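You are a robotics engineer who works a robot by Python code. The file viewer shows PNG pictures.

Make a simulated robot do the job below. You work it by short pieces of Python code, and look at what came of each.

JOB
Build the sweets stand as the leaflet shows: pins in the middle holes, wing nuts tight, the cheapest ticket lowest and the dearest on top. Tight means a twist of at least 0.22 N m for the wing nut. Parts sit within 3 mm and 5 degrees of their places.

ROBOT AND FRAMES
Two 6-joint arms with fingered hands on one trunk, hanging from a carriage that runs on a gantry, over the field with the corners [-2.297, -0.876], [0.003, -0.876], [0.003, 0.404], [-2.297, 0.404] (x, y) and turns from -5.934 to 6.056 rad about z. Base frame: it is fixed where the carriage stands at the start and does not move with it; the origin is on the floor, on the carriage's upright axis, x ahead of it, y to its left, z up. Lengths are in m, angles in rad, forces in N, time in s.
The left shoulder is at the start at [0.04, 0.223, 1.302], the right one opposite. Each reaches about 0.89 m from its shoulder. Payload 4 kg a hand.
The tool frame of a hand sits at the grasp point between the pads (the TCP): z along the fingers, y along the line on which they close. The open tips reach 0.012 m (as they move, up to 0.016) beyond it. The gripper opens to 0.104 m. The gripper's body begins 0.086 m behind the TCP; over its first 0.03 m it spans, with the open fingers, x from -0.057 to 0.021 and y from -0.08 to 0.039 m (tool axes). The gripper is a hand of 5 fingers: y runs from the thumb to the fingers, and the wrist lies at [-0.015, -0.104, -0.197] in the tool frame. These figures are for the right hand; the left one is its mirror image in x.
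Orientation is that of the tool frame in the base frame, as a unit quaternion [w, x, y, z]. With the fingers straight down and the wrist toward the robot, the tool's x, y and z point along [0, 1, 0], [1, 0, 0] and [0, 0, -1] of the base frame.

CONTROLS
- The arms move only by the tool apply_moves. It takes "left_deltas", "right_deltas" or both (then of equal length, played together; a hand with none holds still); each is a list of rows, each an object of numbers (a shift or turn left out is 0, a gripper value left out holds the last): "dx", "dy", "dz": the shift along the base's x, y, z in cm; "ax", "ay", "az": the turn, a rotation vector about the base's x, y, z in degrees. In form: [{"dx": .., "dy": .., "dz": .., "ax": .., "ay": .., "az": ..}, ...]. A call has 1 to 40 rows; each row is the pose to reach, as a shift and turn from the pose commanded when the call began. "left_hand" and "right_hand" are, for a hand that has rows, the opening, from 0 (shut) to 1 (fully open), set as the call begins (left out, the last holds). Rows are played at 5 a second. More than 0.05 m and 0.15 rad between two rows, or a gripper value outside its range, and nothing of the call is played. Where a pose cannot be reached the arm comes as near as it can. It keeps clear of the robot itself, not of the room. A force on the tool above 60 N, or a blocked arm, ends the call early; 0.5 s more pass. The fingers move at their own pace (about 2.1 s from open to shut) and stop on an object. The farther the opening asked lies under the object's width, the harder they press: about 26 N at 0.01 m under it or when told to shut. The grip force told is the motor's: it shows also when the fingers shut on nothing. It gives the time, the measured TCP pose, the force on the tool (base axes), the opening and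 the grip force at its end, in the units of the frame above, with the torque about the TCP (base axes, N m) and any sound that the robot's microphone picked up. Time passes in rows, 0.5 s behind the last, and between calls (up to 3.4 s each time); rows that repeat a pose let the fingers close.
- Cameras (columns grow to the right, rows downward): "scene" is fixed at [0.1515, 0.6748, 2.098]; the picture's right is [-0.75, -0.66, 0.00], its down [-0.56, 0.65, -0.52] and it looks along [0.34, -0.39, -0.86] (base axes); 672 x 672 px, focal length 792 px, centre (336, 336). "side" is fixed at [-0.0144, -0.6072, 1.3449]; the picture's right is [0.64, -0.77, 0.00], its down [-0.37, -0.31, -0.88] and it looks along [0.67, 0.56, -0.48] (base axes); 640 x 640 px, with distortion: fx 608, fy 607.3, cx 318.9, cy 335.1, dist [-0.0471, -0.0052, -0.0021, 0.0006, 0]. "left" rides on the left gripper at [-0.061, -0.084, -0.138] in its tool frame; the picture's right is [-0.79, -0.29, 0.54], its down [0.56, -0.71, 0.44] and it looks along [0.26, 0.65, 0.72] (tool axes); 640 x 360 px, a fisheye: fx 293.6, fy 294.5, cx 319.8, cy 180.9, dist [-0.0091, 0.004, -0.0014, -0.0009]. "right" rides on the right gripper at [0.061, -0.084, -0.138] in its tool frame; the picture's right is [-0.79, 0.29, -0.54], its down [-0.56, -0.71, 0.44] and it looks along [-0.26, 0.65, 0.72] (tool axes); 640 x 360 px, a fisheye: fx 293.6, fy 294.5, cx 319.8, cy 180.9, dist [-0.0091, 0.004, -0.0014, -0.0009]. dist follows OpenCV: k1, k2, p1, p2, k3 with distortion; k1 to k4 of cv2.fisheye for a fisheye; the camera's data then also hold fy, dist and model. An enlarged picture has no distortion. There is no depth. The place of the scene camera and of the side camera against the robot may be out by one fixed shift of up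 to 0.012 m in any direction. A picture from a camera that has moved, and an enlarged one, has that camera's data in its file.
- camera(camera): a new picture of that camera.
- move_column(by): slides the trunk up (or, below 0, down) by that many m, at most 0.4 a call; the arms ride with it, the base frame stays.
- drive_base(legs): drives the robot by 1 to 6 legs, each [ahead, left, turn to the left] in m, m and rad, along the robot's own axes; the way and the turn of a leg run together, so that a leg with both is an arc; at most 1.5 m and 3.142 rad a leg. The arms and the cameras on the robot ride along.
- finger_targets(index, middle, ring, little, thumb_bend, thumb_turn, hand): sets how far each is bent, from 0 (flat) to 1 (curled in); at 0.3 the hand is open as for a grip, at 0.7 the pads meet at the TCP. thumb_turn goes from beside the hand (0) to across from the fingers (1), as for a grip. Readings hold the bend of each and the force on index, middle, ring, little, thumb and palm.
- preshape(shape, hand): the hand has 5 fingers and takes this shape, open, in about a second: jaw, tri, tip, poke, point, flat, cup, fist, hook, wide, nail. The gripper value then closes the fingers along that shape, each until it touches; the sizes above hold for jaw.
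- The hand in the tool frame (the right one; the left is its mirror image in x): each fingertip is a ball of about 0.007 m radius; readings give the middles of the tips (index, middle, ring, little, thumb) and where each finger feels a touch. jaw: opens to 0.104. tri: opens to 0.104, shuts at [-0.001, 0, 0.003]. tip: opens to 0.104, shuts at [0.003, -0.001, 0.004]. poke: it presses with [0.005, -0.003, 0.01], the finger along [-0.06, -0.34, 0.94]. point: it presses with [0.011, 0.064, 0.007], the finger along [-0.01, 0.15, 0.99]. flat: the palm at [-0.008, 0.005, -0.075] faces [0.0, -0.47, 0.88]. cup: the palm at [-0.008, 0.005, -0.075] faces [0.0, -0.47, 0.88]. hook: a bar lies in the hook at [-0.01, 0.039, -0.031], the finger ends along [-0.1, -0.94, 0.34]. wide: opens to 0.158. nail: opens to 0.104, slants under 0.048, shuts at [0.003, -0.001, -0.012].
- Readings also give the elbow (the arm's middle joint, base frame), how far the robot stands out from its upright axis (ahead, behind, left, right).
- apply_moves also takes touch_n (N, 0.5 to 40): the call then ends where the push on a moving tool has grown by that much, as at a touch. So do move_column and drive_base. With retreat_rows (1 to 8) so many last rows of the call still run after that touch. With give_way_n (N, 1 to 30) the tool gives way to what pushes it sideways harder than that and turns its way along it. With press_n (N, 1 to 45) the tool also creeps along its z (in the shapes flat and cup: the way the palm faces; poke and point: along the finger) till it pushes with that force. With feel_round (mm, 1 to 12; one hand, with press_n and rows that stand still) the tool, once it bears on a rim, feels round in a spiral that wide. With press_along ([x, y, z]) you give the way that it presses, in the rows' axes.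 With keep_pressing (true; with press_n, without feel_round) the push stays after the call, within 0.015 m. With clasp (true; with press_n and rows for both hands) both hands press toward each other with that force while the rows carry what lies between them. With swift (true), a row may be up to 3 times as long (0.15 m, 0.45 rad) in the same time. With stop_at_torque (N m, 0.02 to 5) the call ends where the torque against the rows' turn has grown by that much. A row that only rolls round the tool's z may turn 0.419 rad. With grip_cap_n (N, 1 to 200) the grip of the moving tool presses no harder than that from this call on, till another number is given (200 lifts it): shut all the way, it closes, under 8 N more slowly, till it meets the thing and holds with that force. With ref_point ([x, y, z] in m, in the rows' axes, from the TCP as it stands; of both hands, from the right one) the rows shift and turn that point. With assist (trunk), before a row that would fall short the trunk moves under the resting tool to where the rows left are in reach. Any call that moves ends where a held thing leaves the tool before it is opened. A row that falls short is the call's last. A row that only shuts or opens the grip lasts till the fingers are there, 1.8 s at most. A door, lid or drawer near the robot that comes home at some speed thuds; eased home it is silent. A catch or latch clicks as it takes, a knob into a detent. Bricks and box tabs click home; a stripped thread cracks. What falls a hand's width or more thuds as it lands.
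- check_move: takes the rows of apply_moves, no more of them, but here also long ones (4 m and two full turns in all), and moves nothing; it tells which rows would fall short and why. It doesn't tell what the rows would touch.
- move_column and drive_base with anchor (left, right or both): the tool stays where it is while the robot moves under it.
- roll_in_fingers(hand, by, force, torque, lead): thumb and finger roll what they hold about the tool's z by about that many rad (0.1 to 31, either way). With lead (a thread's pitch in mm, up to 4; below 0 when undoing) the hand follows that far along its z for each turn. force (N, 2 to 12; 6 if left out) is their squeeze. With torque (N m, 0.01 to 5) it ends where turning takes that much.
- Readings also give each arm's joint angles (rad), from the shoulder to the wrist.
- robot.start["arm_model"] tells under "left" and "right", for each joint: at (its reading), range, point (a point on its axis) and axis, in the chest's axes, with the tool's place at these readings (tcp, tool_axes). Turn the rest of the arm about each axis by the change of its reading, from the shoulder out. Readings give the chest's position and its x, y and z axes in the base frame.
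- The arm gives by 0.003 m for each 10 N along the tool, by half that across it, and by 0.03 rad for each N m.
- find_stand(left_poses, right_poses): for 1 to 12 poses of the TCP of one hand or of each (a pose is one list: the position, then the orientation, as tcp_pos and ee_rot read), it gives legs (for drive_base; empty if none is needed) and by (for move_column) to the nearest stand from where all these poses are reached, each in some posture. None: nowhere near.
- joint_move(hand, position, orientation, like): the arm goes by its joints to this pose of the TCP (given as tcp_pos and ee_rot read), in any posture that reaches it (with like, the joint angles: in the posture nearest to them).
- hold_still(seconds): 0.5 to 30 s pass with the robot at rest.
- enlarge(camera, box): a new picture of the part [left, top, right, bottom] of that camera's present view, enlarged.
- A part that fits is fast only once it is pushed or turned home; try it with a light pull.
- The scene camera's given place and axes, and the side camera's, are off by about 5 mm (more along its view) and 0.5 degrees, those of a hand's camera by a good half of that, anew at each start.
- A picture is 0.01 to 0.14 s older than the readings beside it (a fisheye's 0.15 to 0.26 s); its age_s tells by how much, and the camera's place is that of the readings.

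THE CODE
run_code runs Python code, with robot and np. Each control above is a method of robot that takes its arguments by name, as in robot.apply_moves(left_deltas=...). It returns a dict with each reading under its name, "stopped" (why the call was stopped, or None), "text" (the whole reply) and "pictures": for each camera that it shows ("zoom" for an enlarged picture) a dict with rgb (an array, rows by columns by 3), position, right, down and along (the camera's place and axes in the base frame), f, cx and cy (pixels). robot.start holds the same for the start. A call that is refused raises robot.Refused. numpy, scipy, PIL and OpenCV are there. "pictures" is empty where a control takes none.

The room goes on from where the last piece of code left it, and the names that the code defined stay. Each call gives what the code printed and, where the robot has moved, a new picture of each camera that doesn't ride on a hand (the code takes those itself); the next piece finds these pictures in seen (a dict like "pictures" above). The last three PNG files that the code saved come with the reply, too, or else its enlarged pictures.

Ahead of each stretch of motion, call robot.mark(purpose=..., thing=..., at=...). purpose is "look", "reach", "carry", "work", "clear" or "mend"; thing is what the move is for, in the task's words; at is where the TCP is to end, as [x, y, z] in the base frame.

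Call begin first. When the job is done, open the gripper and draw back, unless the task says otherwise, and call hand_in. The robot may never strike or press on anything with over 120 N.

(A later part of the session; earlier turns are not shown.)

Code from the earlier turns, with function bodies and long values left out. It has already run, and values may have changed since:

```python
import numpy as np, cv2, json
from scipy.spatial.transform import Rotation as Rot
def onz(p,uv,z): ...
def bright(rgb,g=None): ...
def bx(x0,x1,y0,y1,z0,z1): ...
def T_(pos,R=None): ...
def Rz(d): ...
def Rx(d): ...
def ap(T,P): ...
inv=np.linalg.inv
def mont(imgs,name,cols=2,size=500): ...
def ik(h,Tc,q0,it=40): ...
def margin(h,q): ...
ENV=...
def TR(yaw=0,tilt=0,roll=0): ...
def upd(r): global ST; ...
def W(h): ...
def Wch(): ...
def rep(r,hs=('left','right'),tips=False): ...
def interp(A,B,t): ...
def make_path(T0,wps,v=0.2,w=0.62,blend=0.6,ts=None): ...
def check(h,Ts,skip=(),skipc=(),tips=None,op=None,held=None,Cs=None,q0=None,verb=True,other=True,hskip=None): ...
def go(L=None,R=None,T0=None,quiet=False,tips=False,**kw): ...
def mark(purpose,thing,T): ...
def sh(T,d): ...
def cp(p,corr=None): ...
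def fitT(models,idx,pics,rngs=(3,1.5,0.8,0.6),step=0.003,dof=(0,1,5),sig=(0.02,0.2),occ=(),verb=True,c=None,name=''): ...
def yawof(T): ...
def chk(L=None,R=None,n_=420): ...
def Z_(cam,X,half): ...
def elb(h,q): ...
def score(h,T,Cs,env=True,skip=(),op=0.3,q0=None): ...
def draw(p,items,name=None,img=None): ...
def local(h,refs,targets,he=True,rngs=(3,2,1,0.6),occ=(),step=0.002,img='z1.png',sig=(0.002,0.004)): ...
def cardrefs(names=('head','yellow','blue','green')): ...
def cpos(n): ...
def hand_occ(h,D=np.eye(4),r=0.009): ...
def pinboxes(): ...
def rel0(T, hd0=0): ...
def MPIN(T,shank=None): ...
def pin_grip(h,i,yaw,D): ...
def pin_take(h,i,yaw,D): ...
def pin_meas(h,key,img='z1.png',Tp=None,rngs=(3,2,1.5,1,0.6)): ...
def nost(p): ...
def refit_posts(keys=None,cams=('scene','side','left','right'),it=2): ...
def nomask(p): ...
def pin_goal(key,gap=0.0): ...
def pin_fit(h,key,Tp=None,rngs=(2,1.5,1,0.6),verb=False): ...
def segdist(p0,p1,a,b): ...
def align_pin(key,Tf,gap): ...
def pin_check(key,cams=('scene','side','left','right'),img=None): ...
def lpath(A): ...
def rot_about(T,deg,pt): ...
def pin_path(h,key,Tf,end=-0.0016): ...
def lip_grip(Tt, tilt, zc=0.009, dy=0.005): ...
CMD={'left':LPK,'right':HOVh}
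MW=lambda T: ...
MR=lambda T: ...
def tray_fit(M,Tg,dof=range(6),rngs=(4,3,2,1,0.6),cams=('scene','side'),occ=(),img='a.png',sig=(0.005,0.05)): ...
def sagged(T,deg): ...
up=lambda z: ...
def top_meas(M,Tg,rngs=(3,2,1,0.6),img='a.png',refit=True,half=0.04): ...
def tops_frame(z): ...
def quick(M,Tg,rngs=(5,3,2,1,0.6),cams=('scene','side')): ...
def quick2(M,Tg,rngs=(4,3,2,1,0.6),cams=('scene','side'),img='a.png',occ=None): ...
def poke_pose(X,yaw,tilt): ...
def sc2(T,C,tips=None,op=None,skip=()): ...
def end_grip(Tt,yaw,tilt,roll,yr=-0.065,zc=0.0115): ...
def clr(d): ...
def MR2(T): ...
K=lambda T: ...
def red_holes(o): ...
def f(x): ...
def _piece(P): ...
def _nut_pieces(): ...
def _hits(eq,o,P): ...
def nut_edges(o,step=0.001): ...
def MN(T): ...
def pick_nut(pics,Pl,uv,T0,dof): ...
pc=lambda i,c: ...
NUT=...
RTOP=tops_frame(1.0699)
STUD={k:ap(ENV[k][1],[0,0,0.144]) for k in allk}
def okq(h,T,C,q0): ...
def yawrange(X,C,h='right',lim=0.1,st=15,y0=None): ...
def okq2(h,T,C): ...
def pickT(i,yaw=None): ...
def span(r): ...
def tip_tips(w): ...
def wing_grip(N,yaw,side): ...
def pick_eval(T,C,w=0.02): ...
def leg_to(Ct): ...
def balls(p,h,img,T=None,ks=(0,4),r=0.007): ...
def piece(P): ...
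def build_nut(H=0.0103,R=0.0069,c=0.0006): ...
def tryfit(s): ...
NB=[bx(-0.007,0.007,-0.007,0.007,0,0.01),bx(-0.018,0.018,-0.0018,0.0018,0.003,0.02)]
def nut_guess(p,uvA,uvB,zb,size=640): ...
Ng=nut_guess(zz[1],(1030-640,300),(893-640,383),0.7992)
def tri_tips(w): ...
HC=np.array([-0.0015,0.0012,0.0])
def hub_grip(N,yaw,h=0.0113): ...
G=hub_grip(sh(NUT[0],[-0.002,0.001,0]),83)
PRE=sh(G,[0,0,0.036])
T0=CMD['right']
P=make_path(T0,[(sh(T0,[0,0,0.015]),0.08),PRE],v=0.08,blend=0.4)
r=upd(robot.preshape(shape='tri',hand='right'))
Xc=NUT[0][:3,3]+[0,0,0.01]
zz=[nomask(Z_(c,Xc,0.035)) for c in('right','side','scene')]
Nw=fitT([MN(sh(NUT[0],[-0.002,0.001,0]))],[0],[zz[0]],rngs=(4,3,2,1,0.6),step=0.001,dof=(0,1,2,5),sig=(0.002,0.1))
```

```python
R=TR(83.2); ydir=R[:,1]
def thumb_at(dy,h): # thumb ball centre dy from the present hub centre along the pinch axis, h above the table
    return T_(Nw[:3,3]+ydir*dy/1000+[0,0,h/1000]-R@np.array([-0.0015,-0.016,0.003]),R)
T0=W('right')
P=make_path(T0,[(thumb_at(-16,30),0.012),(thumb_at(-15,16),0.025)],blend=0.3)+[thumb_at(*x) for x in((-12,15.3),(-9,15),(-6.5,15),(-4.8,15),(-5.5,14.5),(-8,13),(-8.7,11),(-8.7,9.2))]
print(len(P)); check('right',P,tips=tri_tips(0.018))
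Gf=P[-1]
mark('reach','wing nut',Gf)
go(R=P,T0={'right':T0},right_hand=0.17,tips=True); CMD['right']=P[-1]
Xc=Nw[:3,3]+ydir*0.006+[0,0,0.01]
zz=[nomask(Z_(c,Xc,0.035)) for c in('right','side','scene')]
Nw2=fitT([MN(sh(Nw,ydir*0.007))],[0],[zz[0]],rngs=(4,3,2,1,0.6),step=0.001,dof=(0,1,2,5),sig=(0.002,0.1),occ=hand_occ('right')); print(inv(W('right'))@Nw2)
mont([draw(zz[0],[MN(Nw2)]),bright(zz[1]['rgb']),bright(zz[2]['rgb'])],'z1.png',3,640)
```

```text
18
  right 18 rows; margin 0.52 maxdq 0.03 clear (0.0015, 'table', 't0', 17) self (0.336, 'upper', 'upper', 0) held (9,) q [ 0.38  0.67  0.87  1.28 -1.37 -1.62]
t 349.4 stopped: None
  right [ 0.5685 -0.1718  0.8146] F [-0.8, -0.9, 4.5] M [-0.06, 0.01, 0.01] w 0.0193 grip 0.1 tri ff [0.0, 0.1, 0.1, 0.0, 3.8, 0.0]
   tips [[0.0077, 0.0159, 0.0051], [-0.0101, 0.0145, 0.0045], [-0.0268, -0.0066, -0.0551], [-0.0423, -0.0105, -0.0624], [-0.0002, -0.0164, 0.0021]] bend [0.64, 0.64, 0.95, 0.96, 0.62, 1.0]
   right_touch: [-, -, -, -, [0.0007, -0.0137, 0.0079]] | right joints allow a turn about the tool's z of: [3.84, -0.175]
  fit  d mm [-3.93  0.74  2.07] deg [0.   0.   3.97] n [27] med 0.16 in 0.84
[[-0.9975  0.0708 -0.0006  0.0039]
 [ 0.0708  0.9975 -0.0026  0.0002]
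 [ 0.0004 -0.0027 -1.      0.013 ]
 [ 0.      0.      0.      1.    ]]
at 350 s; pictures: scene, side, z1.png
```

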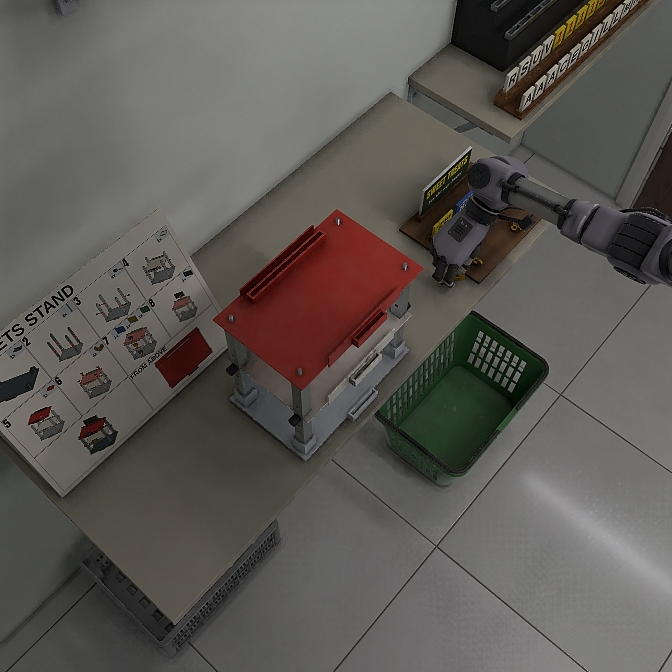

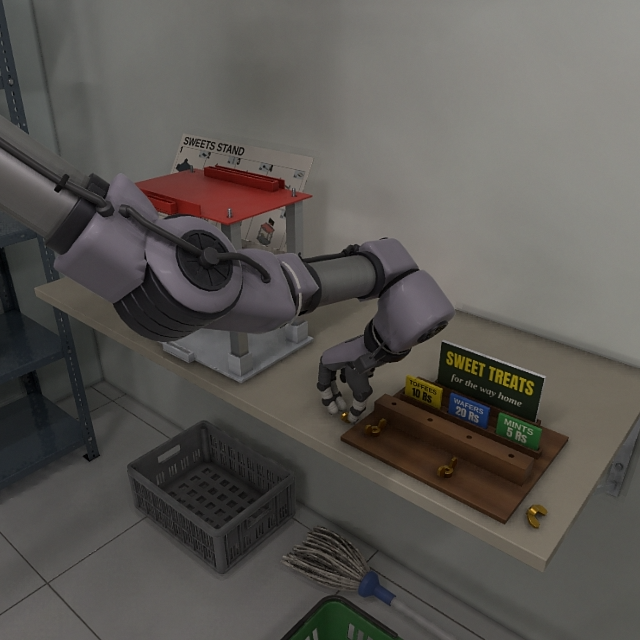

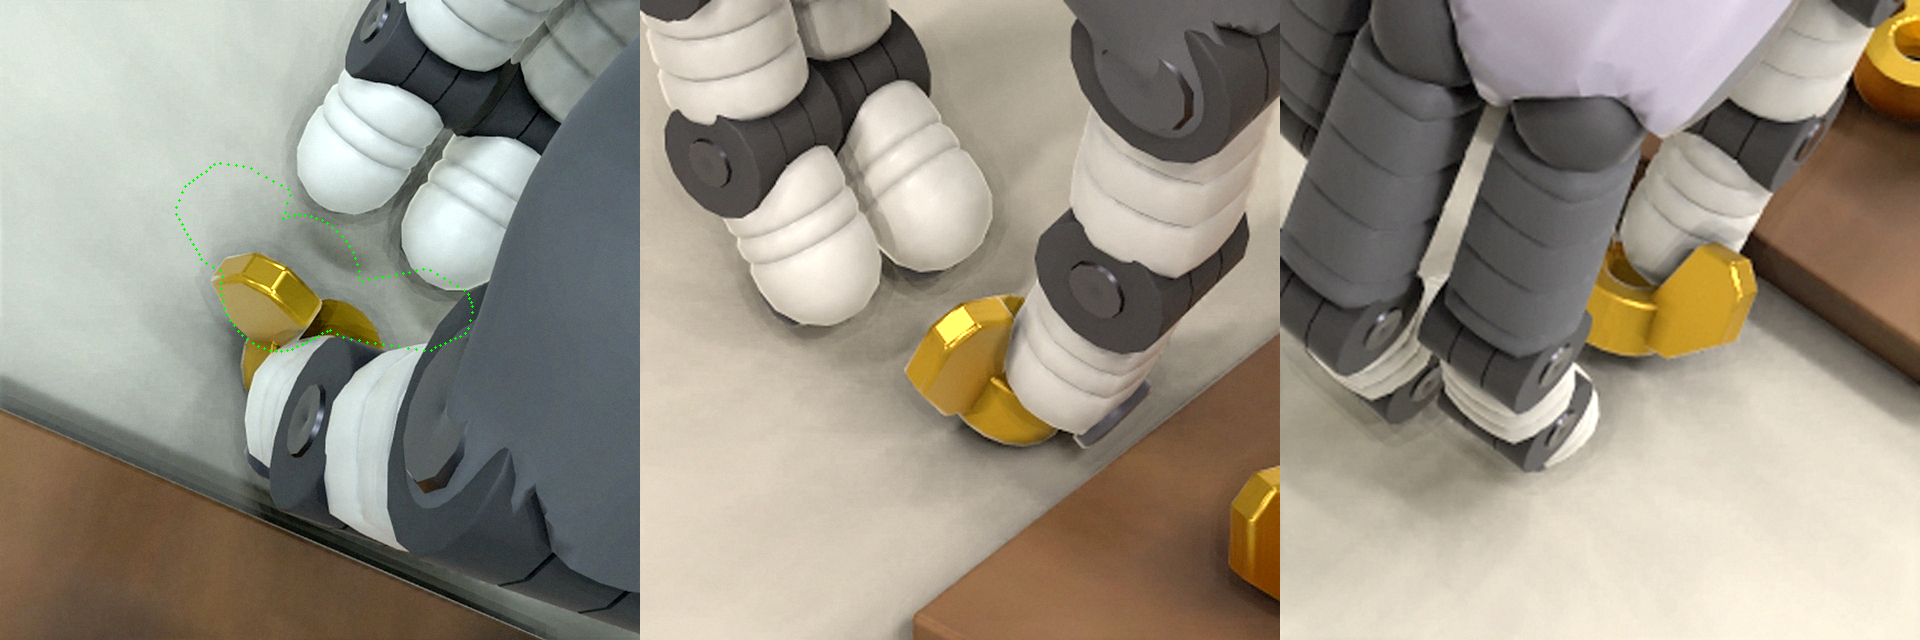

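```python
cands=[]
occs=hand_occ('right')
for rx in(-25,0,12,25):
  for dy in(0,0.003):
    T=T_(NUT[0][:3,3]+[0,dy,0.001],Rz(-7)@Rx(rx))
    T=fitT([MN(T)],[0],[zz[1],zz[2]],rngs=(3,2,1,0.6),step=0.001,dof=range(6),sig=(0.003,0.2),occ=occs); cands.append(T); print(rx,dy,T[:3,3],T[:3,2])
mont([draw(zz[1],[MN(T)]) for T in cands],'z1.png',4,480)
```

```text
fit  d mm [ 0.43 -0.63  1.92] deg [3.29 0.33 3.67] n [16, 29] med 0.10 in 0.94
-25 0 [ 0.5703 -0.1809  0.8021] [0.0315 0.3694 0.9287]
  fit  d mm [ 0.78 -0.63 -0.14] deg [-0.05  3.63  7.62] n [29, 26] med 0.12 in 0.95
-25 0.003 [ 0.5706 -0.1779  0.8001] [0.0524 0.4272 0.9026]
  fit  d mm [-0.67  2.64  1.04] deg [23.79  5.62 -3.28] n [29, 36] med 0.07 in 0.96
0 0 [ 0.5692 -0.1777  0.8012] [ 0.0833 -0.4053  0.9104]
  fit  d mm [ 0.59 -2.4   0.59] deg [-6.06  5.34  2.16] n [15, 22] med 0.12 in 0.91
0 0.003 [ 0.5704 -0.1797  0.8008] [0.0909 0.1071 0.9901]
  fit  d mm [-0.65  2.58  1.01] deg [12.51  7.4  -3.52] n [32, 37] med 0.08 in 1.00
12 0 [ 0.5692 -0.1777  0.8012] [ 0.0778 -0.415   0.9065]
  fit  d mm [-0.65 -0.41  1.  ] deg [12.03  7.32 -2.85] n [34, 38] med 0.08 in 0.97
12 0.003 [ 0.5692 -0.1777  0.8012] [ 0.0806 -0.4069  0.9099]
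  fit  d mm [-1.48 -3.2  -3.15] deg [ -3.07  15.86 -15.46] n [24, 32] med 0.09 in 0.98
25 0 [ 0.5684 -0.1835  0.7971] [ 0.096  -0.3759  0.9217]
  fit  d mm [-0.72 -0.42  0.99] deg [-0.83  9.37 -1.82] n [30, 36] med 0.06 in 0.97
25 0.003 [ 0.5691 -0.1777  0.8012] [ 0.0842 -0.4068  0.9096]
at 350 s; pictures: z1.png
```

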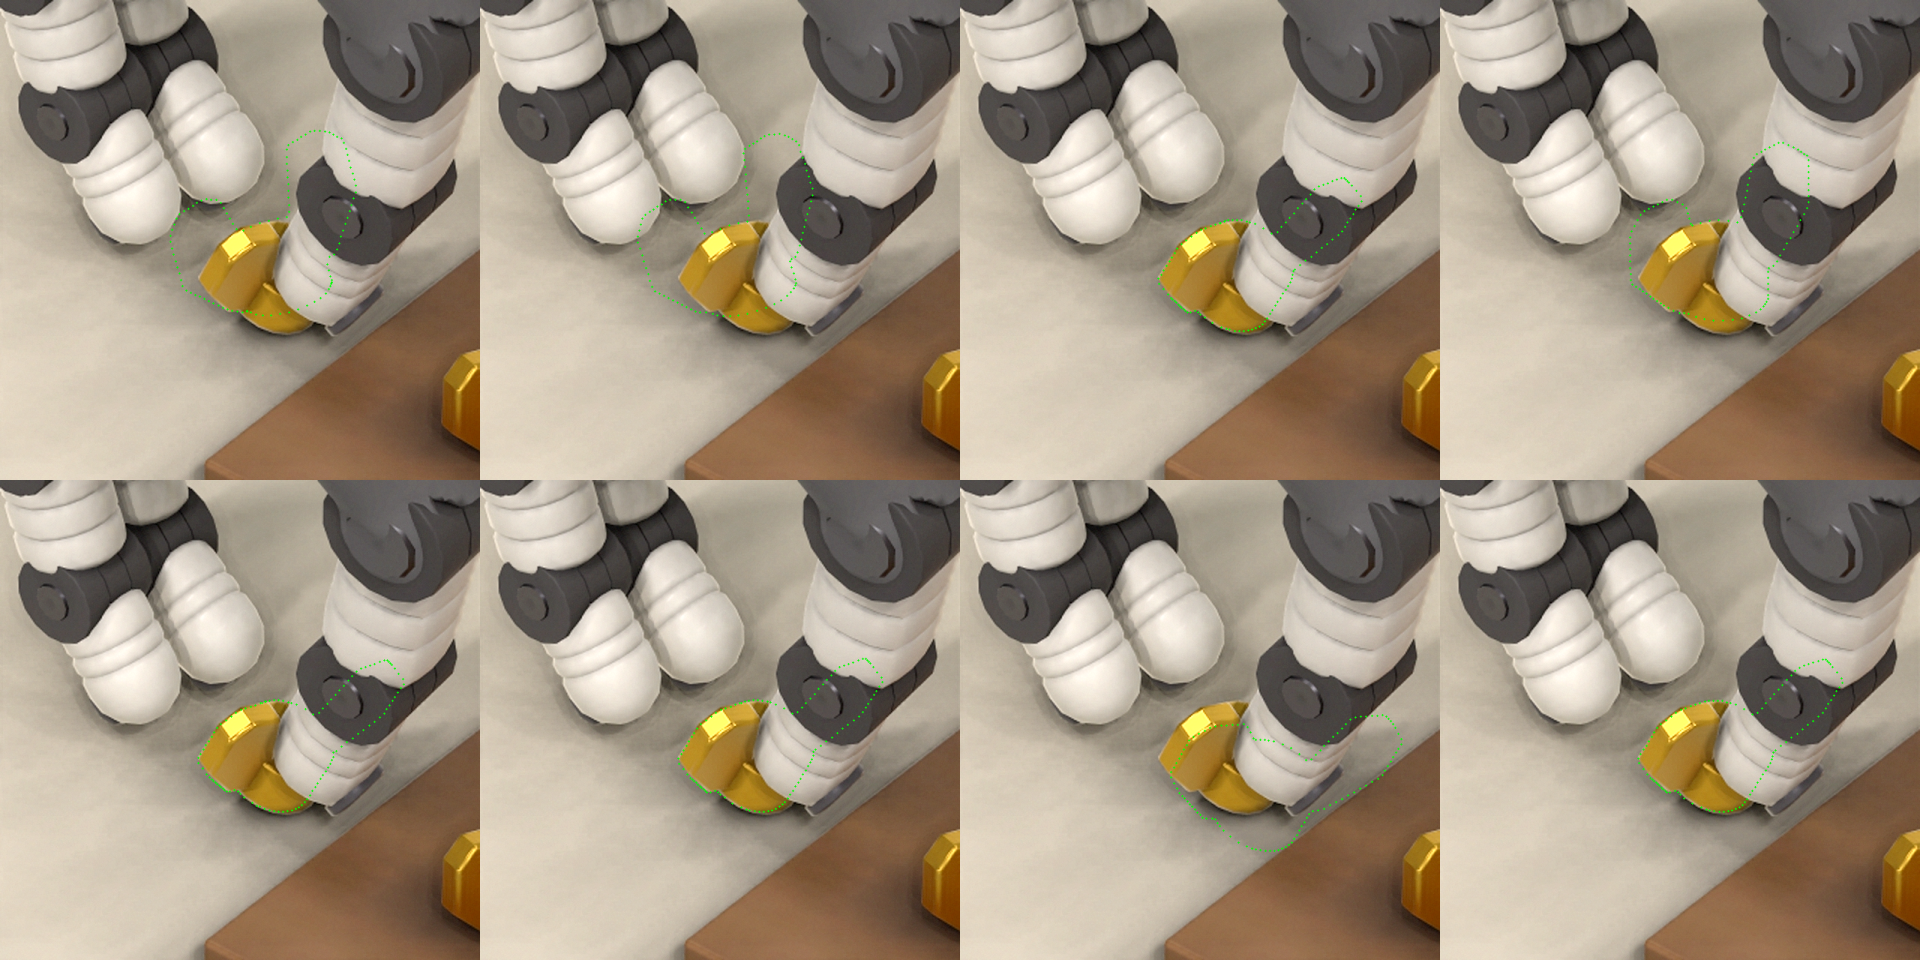

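```python
C0=CMD['right']
def rel(dy,dz,dx=0): return sh(C0,ydir*dy/1000+[0,0,dz/1000]+R[:,0]*dx/1000)
P=[rel(*x) for x in((0.8,2),(1.5,4.2),(1.2,6.2),(-1.2,6.8),(-3.5,5.8),(-4.5,3.5),(-4.5,1.5))]
mark('mend','wing nut',P[-1])
go(R=P,T0=CMD,tips=True); CMD['right']=P[-1]
zz=[nomask(Z_(c,Xc,0.035)) for c in('right','side','scene')]
Nt=fitT([MN(T_([0.5692,-0.1777,0.7986],Rz(-7)))],[0],zz[1:],rngs=(3,2,1,0.6),step=0.001,dof=(0,1,2,5),sig=(0.002,0.1),occ=hand_occ('right')); print(Nt[:3,3],yawof(Nt))
Nw2=fitT([MN(sh(Nt,[-0.002,0.0014,0]))],[0],[zz[0]],rngs=(3,2,1,0.6),step=0.001,dof=(0,1,5),sig=(0.002,0.1),occ=hand_occ('right')); print(inv(W('right'))@Nw2)
mont([draw(zz[0],[MN(Nw2)]),draw(zz[1],[MN(Nt)]),draw(zz[2],[MN(Nt)])],'z1.png',3,640)
```

```text
t 351.3 stopped: None
  right [ 0.5656 -0.1738  0.8137] F [0.2, -0.5, 0.7] M [0.0, 0.0, -0.02] w 0.0185 grip 0.2 tri ff [0.1, 0.0, 0.1, 0.0, 0.0, 0.0]
   tips [[0.0077, 0.0159, 0.0051], [-0.0101, 0.0145, 0.0045], [-0.0268, -0.0066, -0.0551], [-0.0423, -0.0105, -0.0624], [-0.0002, -0.0164, 0.0021]] bend [0.64, 0.64, 0.95, 0.96, 0.63, 1.0]
   right joints allow a turn about the tool's z of: [3.84, -0.175]
  fit  d mm [ 0.42  1.15 -0.7 ] deg [ 0.    0.   -4.61] n [41, 30] med 0.10 in 0.96
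[ 0.5696 -0.1766  0.7979] -11.607270468643845
  fit  d mm [0.53 0.26 0.  ] deg [ 0.   0.  -3.7] n [54] med 0.10 in 0.89
[[-0.9892 -0.1468  0.0015 -0.0027]
 [-0.1468  0.9892 -0.0007 -0.0007]
 [-0.0014 -0.001  -1.      0.0158]
 [ 0.      0.      0.      1.    ]]
at 351 s; pictures: scene, side, z1.png
```

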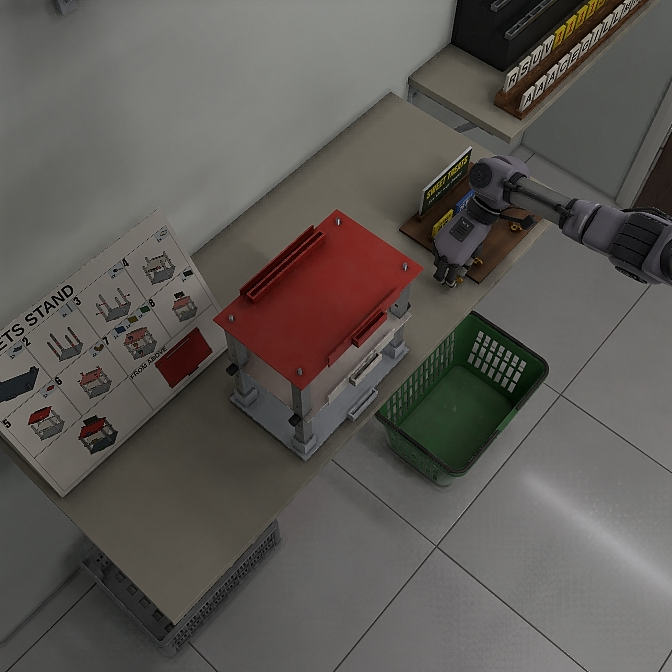

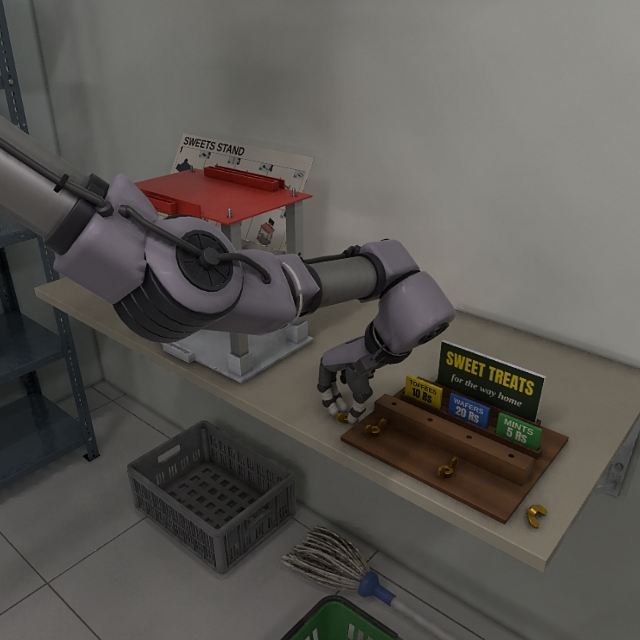

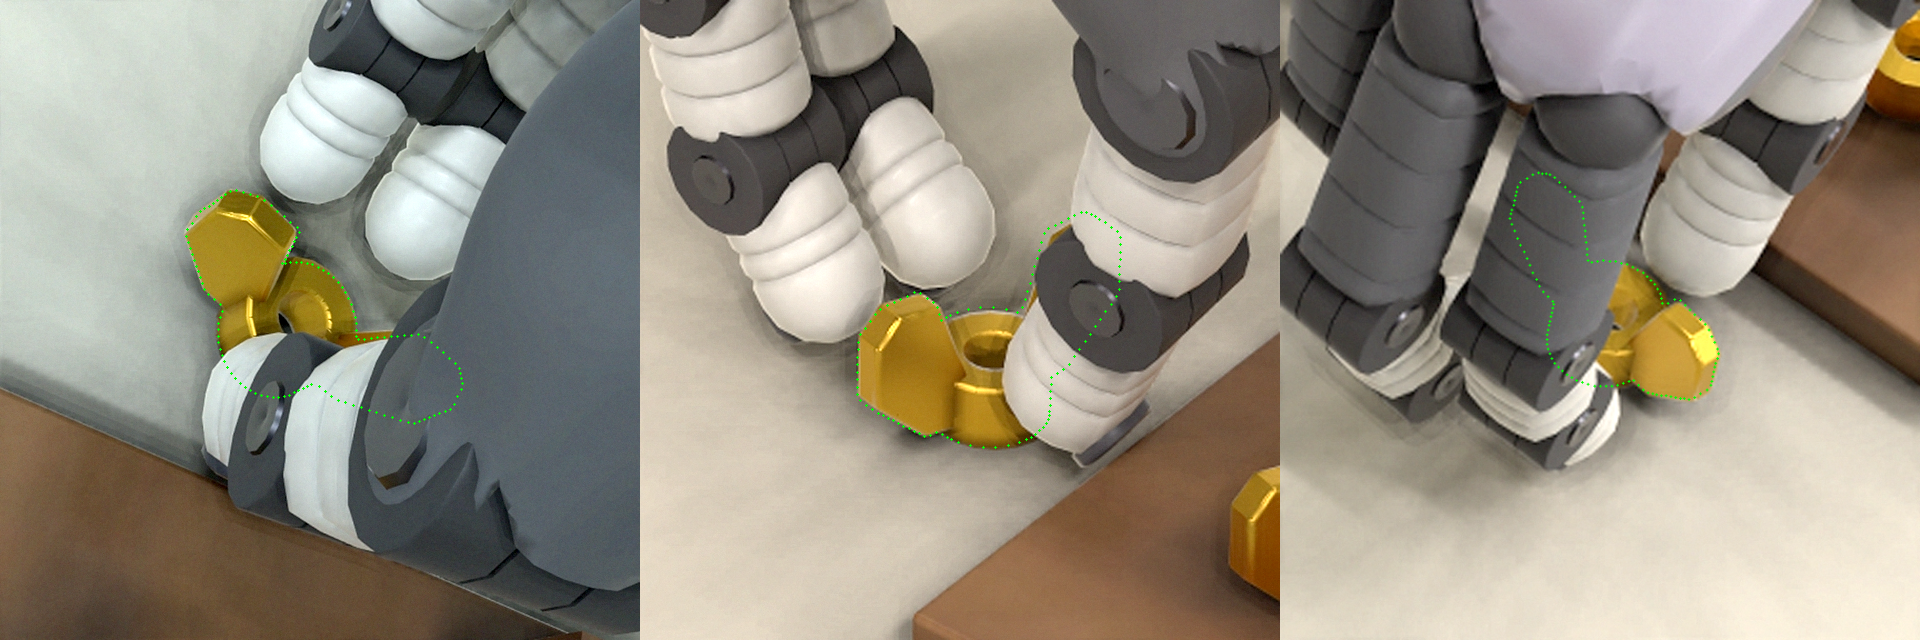

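```python
T0=W('right'); Rg=TR(77,3)
HCn=np.array([-0.0012,-0.0012,0.0])
G=T_(Nw2[:3,3]+[0,0,0.0112]-Rg@HCn,Rg); print(G[:3,3]-T0[:3,3])
P=[interp(T0,G,s) for s in(0.25,0.5,0.7,0.85,1.0)]+[sh(G,[0,0,-0.0006]),sh(G,[0,0,-0.0012])]
mark('reach','wing nut',G)
r=go(R=P,T0={'right':T0},touch_n=1.5,tips=True)
```

```text
[ 0.0017  0.0004 -0.0045]
t 352.6 stopped: stopped in row 4 (right hand): the force on the tool changed by as much as was asked; the commanded pose now lies on the row's line, as far along as the tool got
  right [ 0.5685 -0.1751  0.8123] F [-0.1, 1.3, 1.2] M [0.01, -0.03, -0.03] w 0.0167 grip 0.0 tri ff [0.1, 0.1, 0.1, 0.0, 1.6, 0.0]
   tips [[0.0077, 0.0159, 0.0051], [-0.0101, 0.0145, 0.0045], [-0.0268, -0.0066, -0.0551], [-0.0423, -0.0105, -0.0624], [0.0001, -0.0162, 0.0033]] bend [0.64, 0.64, 0.95, 0.96, 0.64, 1.0]
   right_touch: [-, -, -, -, [0.0022, -0.0209, 0.0099]] | right joints allow a turn about the tool's z of: [3.665, -0.175] | stopped in row 4 (right hand): the force on the tool changed by as much as was asked; the commanded pose now lies on the row's line, as far along as the tool got
at 353 s; pictures: scene, side
```

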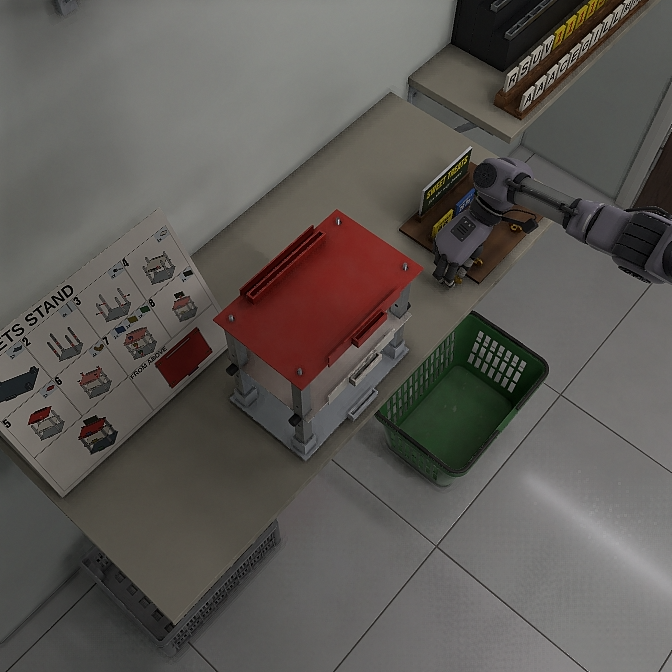

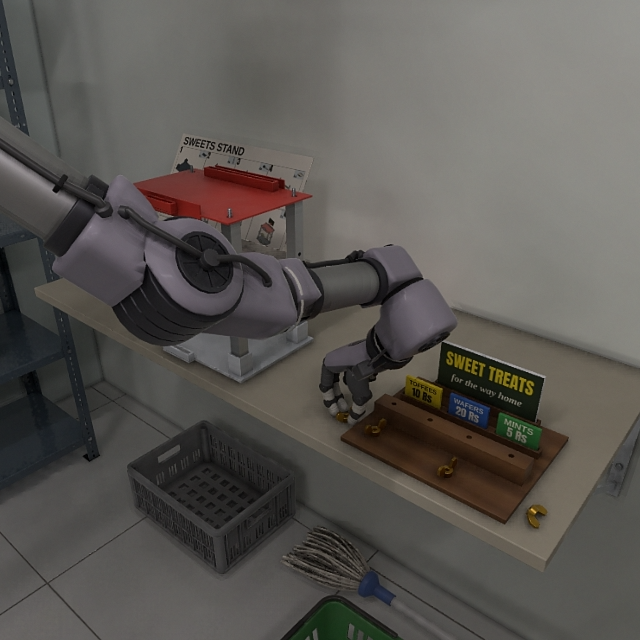

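```python
zz=[nomask(Z_(c,Xc,0.03)) for c in('right','side','scene')]
Nt=fitT([MN(Nt)],[0],zz[1:],rngs=(2,1,0.6),step=0.001,dof=(0,1,2,5),sig=(0.002,0.1),occ=hand_occ('right')); print(Nt[:3,3],yawof(Nt))
Nw2=fitT([MN(Nw2)],[0],[zz[0]],rngs=(3,2,1,0.6),step=0.001,dof=(0,1,2,5),sig=(0.002,0.1),occ=hand_occ('right')); print(inv(W('right'))@Nw2); print(Nw2[:3,3])
mont([balls(z_,'right',draw(z_,[MN(Nw2 if i==0 else Nt)]),ks=(0,1,4)) for i,z_ in enumerate(zz)],'z1.png',3,640)
```

```text
fit  d mm [ 0.75  1.14 -0.07] deg [ 0.    0.   -1.16] n [59, 35] med 0.12 in 0.97
[ 0.5704 -0.1754  0.7978] -12.763088889860427
  fit  d mm [ 0.88 -0.35  1.41] deg [0.   0.   0.76] n [48] med 0.08 in 1.00
[[-0.9974 -0.0719  0.0022 -0.0006]
 [-0.0718  0.997   0.0293 -0.0004]
 [-0.0043  0.029  -0.9996  0.0129]
 [ 0.      0.      0.      1.    ]]
[ 0.569  -0.1752  0.7993]
at 353 s; pictures: z1.png
```

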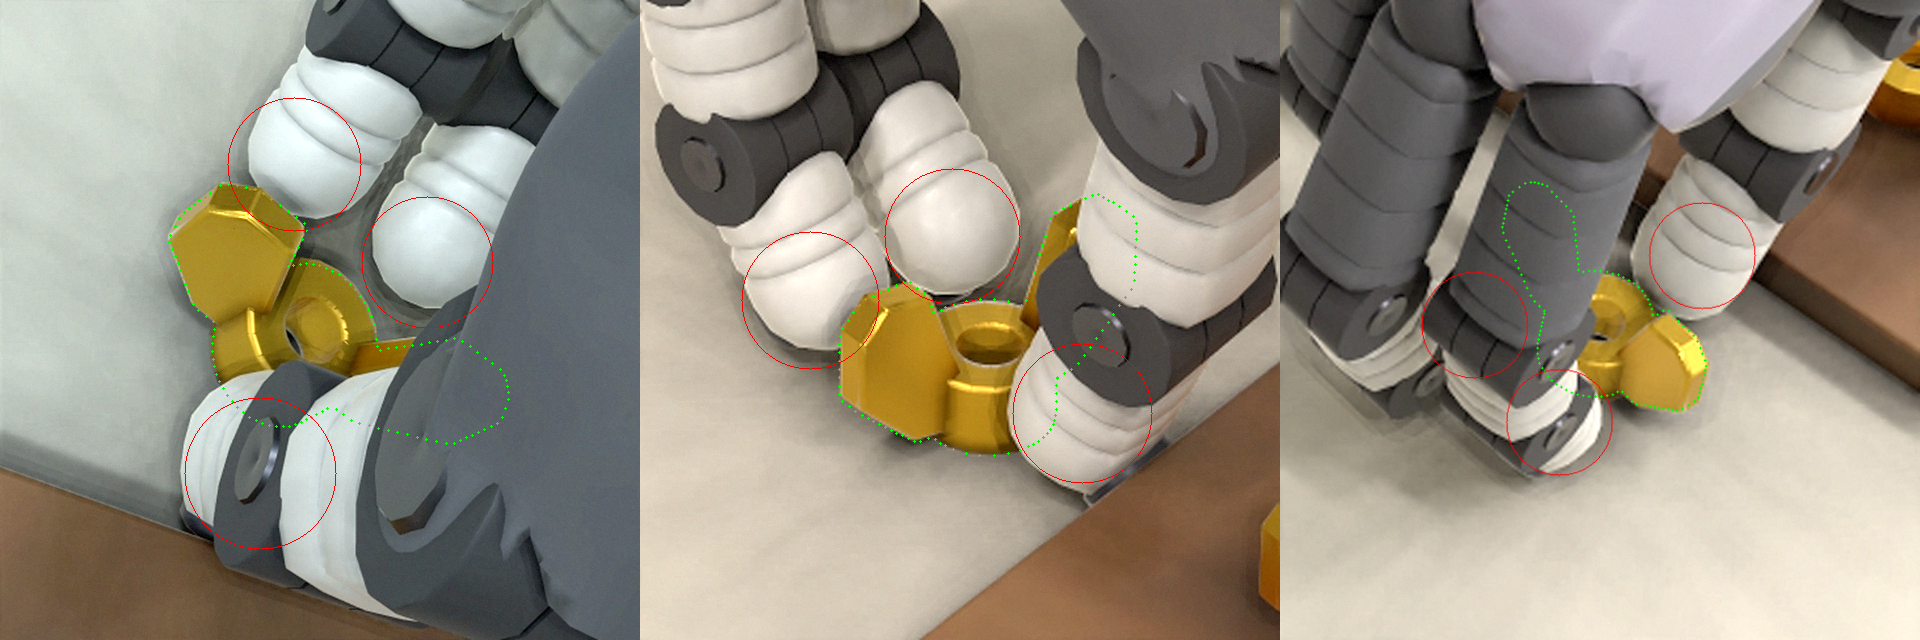

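```python
T0=W('right'); yd=T0[:3,1]*[1,1,0]
P=[sh(T0,yd*y/1000+[0,0,z/1000]+T0[:3,0]*0.0006) for y,z in((1.0,0),(1.8,-0.4),(2.2,-1.0),(2.2,-1.6),(2.2,-2.2))]
r=go(R=P,T0={'right':T0},touch_n=2.0,tips=True)
```

```text
t 354.0 stopped: stopped in row 4 (right hand): the force on the tool changed by as much as was asked; the commanded pose now lies on the row's line, as far along as the tool got
  right [ 0.5683 -0.171   0.8117] F [-0.2, -0.3, 1.1] M [-0.02, 0.0, -0.04] w 0.0181 grip 0.1 tri ff [0.0, 0.1, 0.0, 0.0, 1.2, 0.0]
   tips [[0.0077, 0.0159, 0.0051], [-0.0101, 0.0145, 0.0045], [-0.0268, -0.0066, -0.0551], [-0.0423, -0.0105, -0.0624], [0.0001, -0.0181, 0.0031]] bend [0.64, 0.64, 0.95, 0.96, 0.63, 1.0]
   right_touch: [-, -, -, -, [0.0033, -0.0212, 0.012]] | right joints allow a turn about the tool's z of: [3.665, -0.175] | stopped in row 4 (right hand): the force on the tool changed by as much as was asked; the commanded pose now lies on the row's line, as far along as the tool got
at 354 s; pictures: scene, side
```

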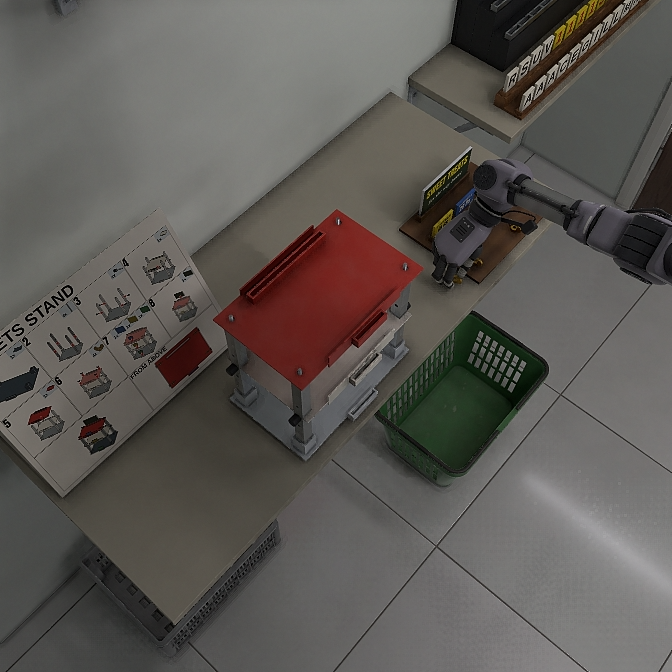

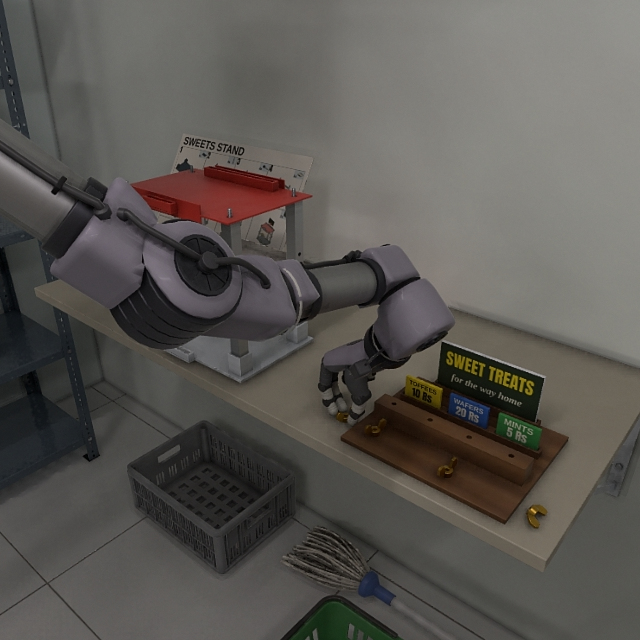

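```python
T0=W('right'); G=sh(T0,[0,0,0.0003])
r=go(R=[G]*5,T0={'right':T0},right_hand=0.03,grip_cap_n=7,tips=True); CMD['right']=G
def held_nut(G0,show=True,cams=('right','side','scene'),rngs=(3,2,1,0.6)):
    Tg=W('right')@G0; X=ap(Tg,[0,0,0.01]); zz=[Z_(c,X,0.03) for c in cams]; zz=[nomask(z) for z in zz if z is not None]
    T=fitT([MN(Tg)],[0],[zz[0]],rngs=rngs,step=0.0008,dof=range(6),sig=(0.0015,0.1),occ=hand_occ('right'))
    if show: mont([draw(zz[0],[MN(T)])]+[bright(z['rgb']) for z in zz[1:]],'z1.png',3,640)
    Gh=inv(W('right'))@T; print(np.round(Gh,4)); return Gh,zz
Gn=inv(T0)@sh(Nw2,yd*0.004)
Gh,zz=held_nut(Gn)
```

```text
t 355.8 stopped: None
  right [ 0.5678 -0.1706  0.8115] F [0.5, 0.5, 1.4] M [0.03, 0.03, 0.0] w 0.0083 grip 7.1 tri ff [2.6, 4.3, 0.0, 0.1, 5.8, 0.0]
   tips [[0.0058, 0.0118, 0.003], [-0.01, 0.0099, 0.0045], [-0.0267, -0.0059, -0.0646], [-0.0416, -0.0086, -0.0683], [0.0, -0.011, 0.003]] bend [0.68, 0.68, 1.0, 1.0, 0.67, 1.0]
   right_touch: [[0.0024, 0.0077, 0.0044], [-0.007, 0.0068, 0.005], -, -, [-0.0001, -0.0062, 0.005]] | right joints allow a turn about the tool's z of: [3.665, -0.175]
  fit  d mm [0.25 1.99 0.01] deg [ 0.13  3.49 -5.06] n [31] med 0.13 in 0.95
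[[-0.9868 -0.1514 -0.058  -0.0014]
 [-0.1537  0.9874  0.0379  0.0016]
 [ 0.0515  0.0463 -0.9976  0.0124]
 [ 0.      0.      0.      1.    ]]
at 356 s; pictures: scene, side, z1.png
```

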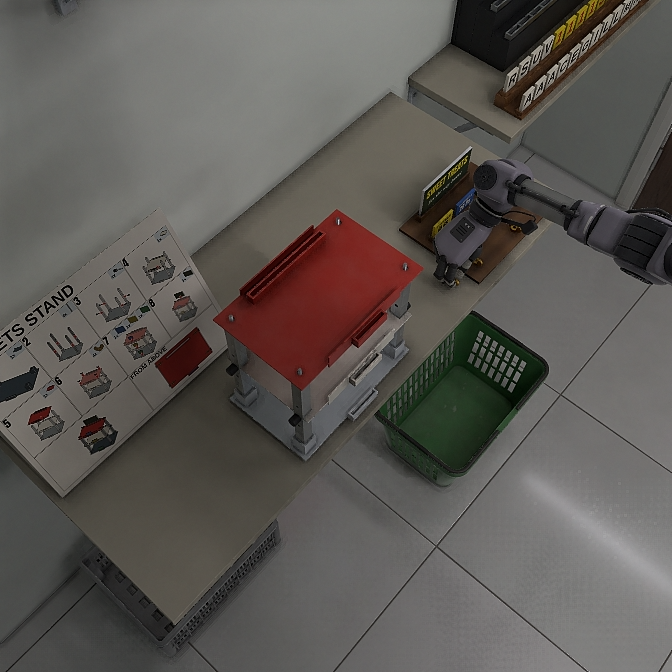

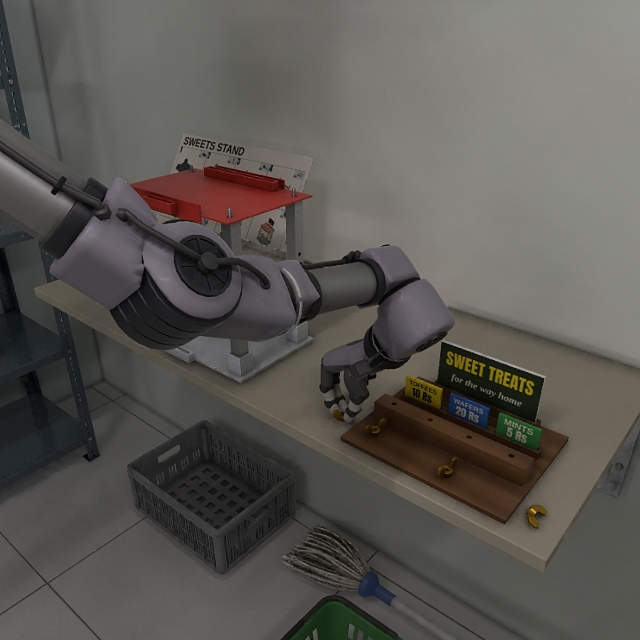

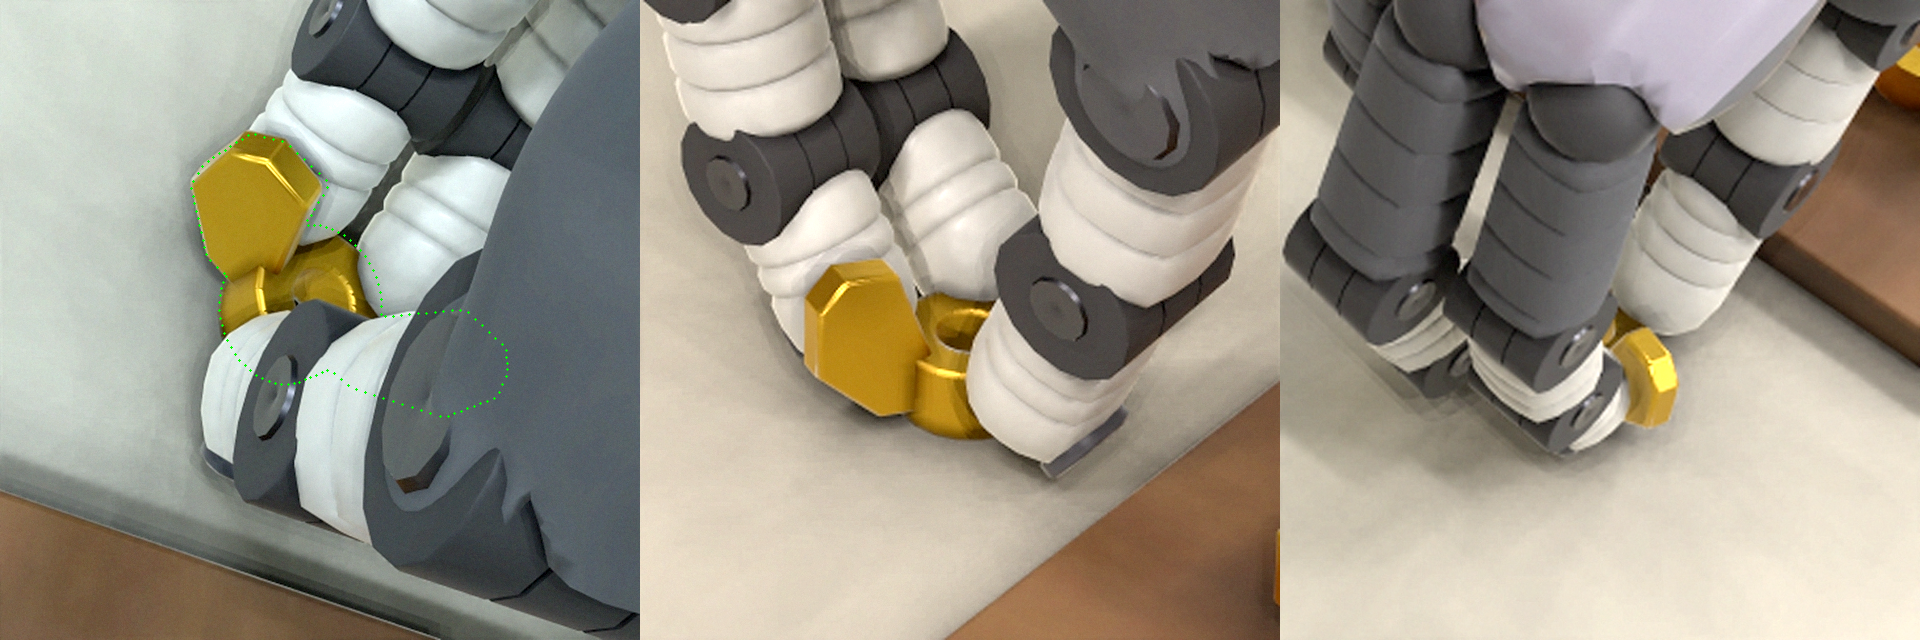

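```python
occs=hand_occ('right')
Nt=fitT([MN(T_([0.571,-0.170,0.798],Rz(-20)))],[0],zz[1:],rngs=(3,2,1,0.6),step=0.0008,dof=range(6),sig=(0.002,0.05),occ=occs); print(Nt)
Tg=W('right')@Gh; Tg=T_(Tg[:3,3],Rz(yawof(Tg)))
Nw3=fitT([MN(Tg)],[0],[zz[0]],rngs=(2,1,0.6),step=0.0008,dof=(0,1,2,5),sig=(0.001,0.1),occ=occs); Gh=inv(W('right'))@Nw3; print(Gh)
mont([draw(zz[0],[MN(Nw3)]),draw(zz[1],[MN(Nt)]),draw(zz[2],[MN(Nt)])],'z1.png',3,640)
print(STUD); print(ENV['red'][1], np.round(np.array(ENV['red'][0]),4)); print(RTOP)
```

```text
fit  d mm [ 0.09  1.66 -0.22] deg [-0.67  1.93  6.53] n [30, 20] med 0.08 in 0.98
[[ 0.972   0.2326  0.0329  0.5711]
 [-0.2331  0.9724  0.0137 -0.1683]
 [-0.0289 -0.021   0.9994  0.7978]
 [ 0.      0.      0.      1.    ]]
  fit  d mm [ 0.55 -0.06  0.39] deg [ 0.    0.   -1.01] n [40] med 0.10 in 0.91
[[-0.9855 -0.1697  0.0025 -0.0019]
 [-0.1696  0.985   0.0312  0.0017]
 [-0.0078  0.0304 -0.9995  0.012 ]
 [ 0.      0.      0.      1.    ]]
{'P--': array([0.5571, 0.0339, 1.0815]), 'P+-': array([0.6974, 0.0359, 1.0816]), 'P++': array([0.6943, 0.2861, 1.0815]), 'P-+': array([0.5538, 0.2845, 1.0815])}
[[ 0.9999 -0.0129  0.      0.6257]
 [ 0.0129  0.9999  0.      0.1601]
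 [ 0.      0.      1.      1.0699]
 [ 0.      0.      0.      1.    ]] [[[-0.0924 -0.145  -0.0024]
  [ 0.0924  0.145   0.    ]]

 [[-0.0946 -0.0854 -0.0145]
  [-0.0916  0.0854  0.0161]]

 [[ 0.0916 -0.0854 -0.0145]
  [ 0.0946  0.0854  0.0161]]

 [[-0.1067 -0.0345 -0.0059]
  [-0.1028  0.0345  0.0096]]

 [[-0.0966 -0.0345 -0.0059]
  [-0.0927  0.0345  0.0096]]

 [[-0.1028 -0.0345 -0.0059]
  [-0.0966 -0.0308  0.0096]]

 [[-0.1028  0.0308 -0.0059]
  [-0.0966  0.0345  0.0096]]

 [[ 0.0624 -0.0846  0.    ]
  [ 0.0665  0.0846  0.0159]]

 [[ 0.0736 -0.0846  0.    ]
  [ 0.0778  0.0846  0.0159]]

 [[ 0.0665 -0.0846  0.    ]
  [ 0.0736 -0.0811  0.0159]]

 [[ 0.0665  0.0811  0.    ]
  [ 0.0736  0.0846  0.0159]]]
[[ 0.9999 -0.0129  0.      0.6257]
 [ 0.0129  0.9999  0.      0.1601]
 [ 0.      0.      1.      1.0699]
 [ 0.      0.      0.      1.    ]]
at 356 s; pictures: z1.png
```

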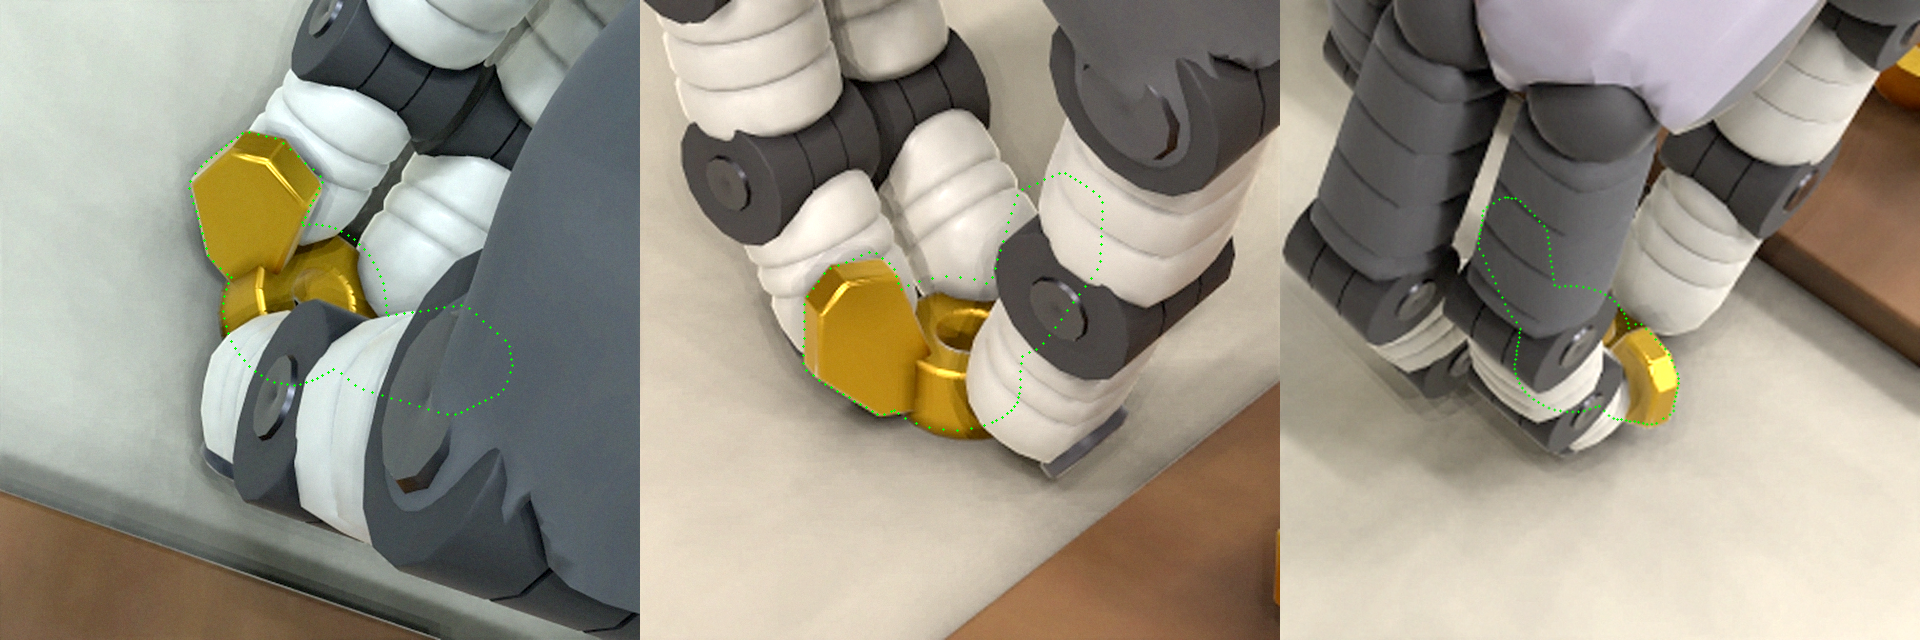

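```python
Gh[:3,3]=[-0.0016,0.0012,0.0122]
def nut_pose(X,yaw,Gh):
    """tool pose with the held nut upright, hub bottom at X, tool y heading yaw"""
    R=TR(yaw); ax=Gh[:3,2]; v=np.cross(R@ax,[0,0,1]); R=Rot.from_rotvec(v/np.linalg.norm(v)*np.arcsin(np.linalg.norm(v))).as_matrix()@R if np.linalg.norm(v)>1e-6 else R
    return T_(np.array(X)-R@Gh[:3,3],R)
S=STUD['P+-']
HV=nut_pose(S+[0,0,0.016],90,Gh); T0=CMD['right']
P=make_path(T0,[(sh(T0,[0,0.003,0.03]),0.08),(nut_pose([0.63,-0.13,0.98],82,Gh),0.2),(nut_pose([0.69,-0.06,1.12],88,Gh),0.2),(nut_pose(S+[0,-0.005,0.035],90,Gh),0.15),(HV,0.06)])
q=check('right',P,held=(NB,Gh)); chk(R=P)
TS=[nut_pose(S,y,Gh) for y in np.arange(90,-95,-7.5)]
check('right',TS,q0=q)
for T in TS[::3]:
    q,ok=ik('right',inv(Wch())@T,q,60); print(round(yawof(T)-90),np.round(q,2),round(margin('right',q),2),round(elb('right',q),3))
```

```text
right 18 rows; margin 0.11 maxdq 0.12 clear (0.0048, 'table', 't1', 0) self (0.336, 'upper', 'upper', 0) held (0.0039, 'table', 0) q [ 1.04  0.39  0.96  0.91 -1.84 -1.18]
  check_move: every row is in reach
  right 25 rows; margin 0.12 maxdq 0.16 clear (0.0041, 'P+-', 't1', 0) self (0.336, 'upper', 'upper', 0) held (9,) q [ 1.14 -0.01  0.51 -0.66 -1.88  1.83]
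-270 [ 1.02  0.39  0.94  0.91 -1.81 -1.2 ] 0.2 0.433
68 [ 0.83  0.41  1.28  0.85 -1.66 -0.75] 0.34 0.428
45 [ 0.71  0.37  1.47  0.62 -1.57 -0.36] 0.44 0.408
23 [ 0.66  0.27  1.55  0.28 -1.54 -0.01] 0.47 0.375
0 [ 0.67  0.16  1.52 -0.08 -1.55  0.3 ] 0.46 0.338
-22 [ 0.72  0.06  1.39 -0.4  -1.59  0.63] 0.42 0.31
-45 [ 0.81  0.    1.19 -0.62 -1.67  1.  ] 0.33 0.298
-67 [ 0.94 -0.02  0.92 -0.71 -1.8   1.39] 0.21 0.3
-90 [ 1.15 -0.01  0.51 -0.66 -1.88  1.83] 0.12 0.311
at 356 s; pictures: scene, side
```

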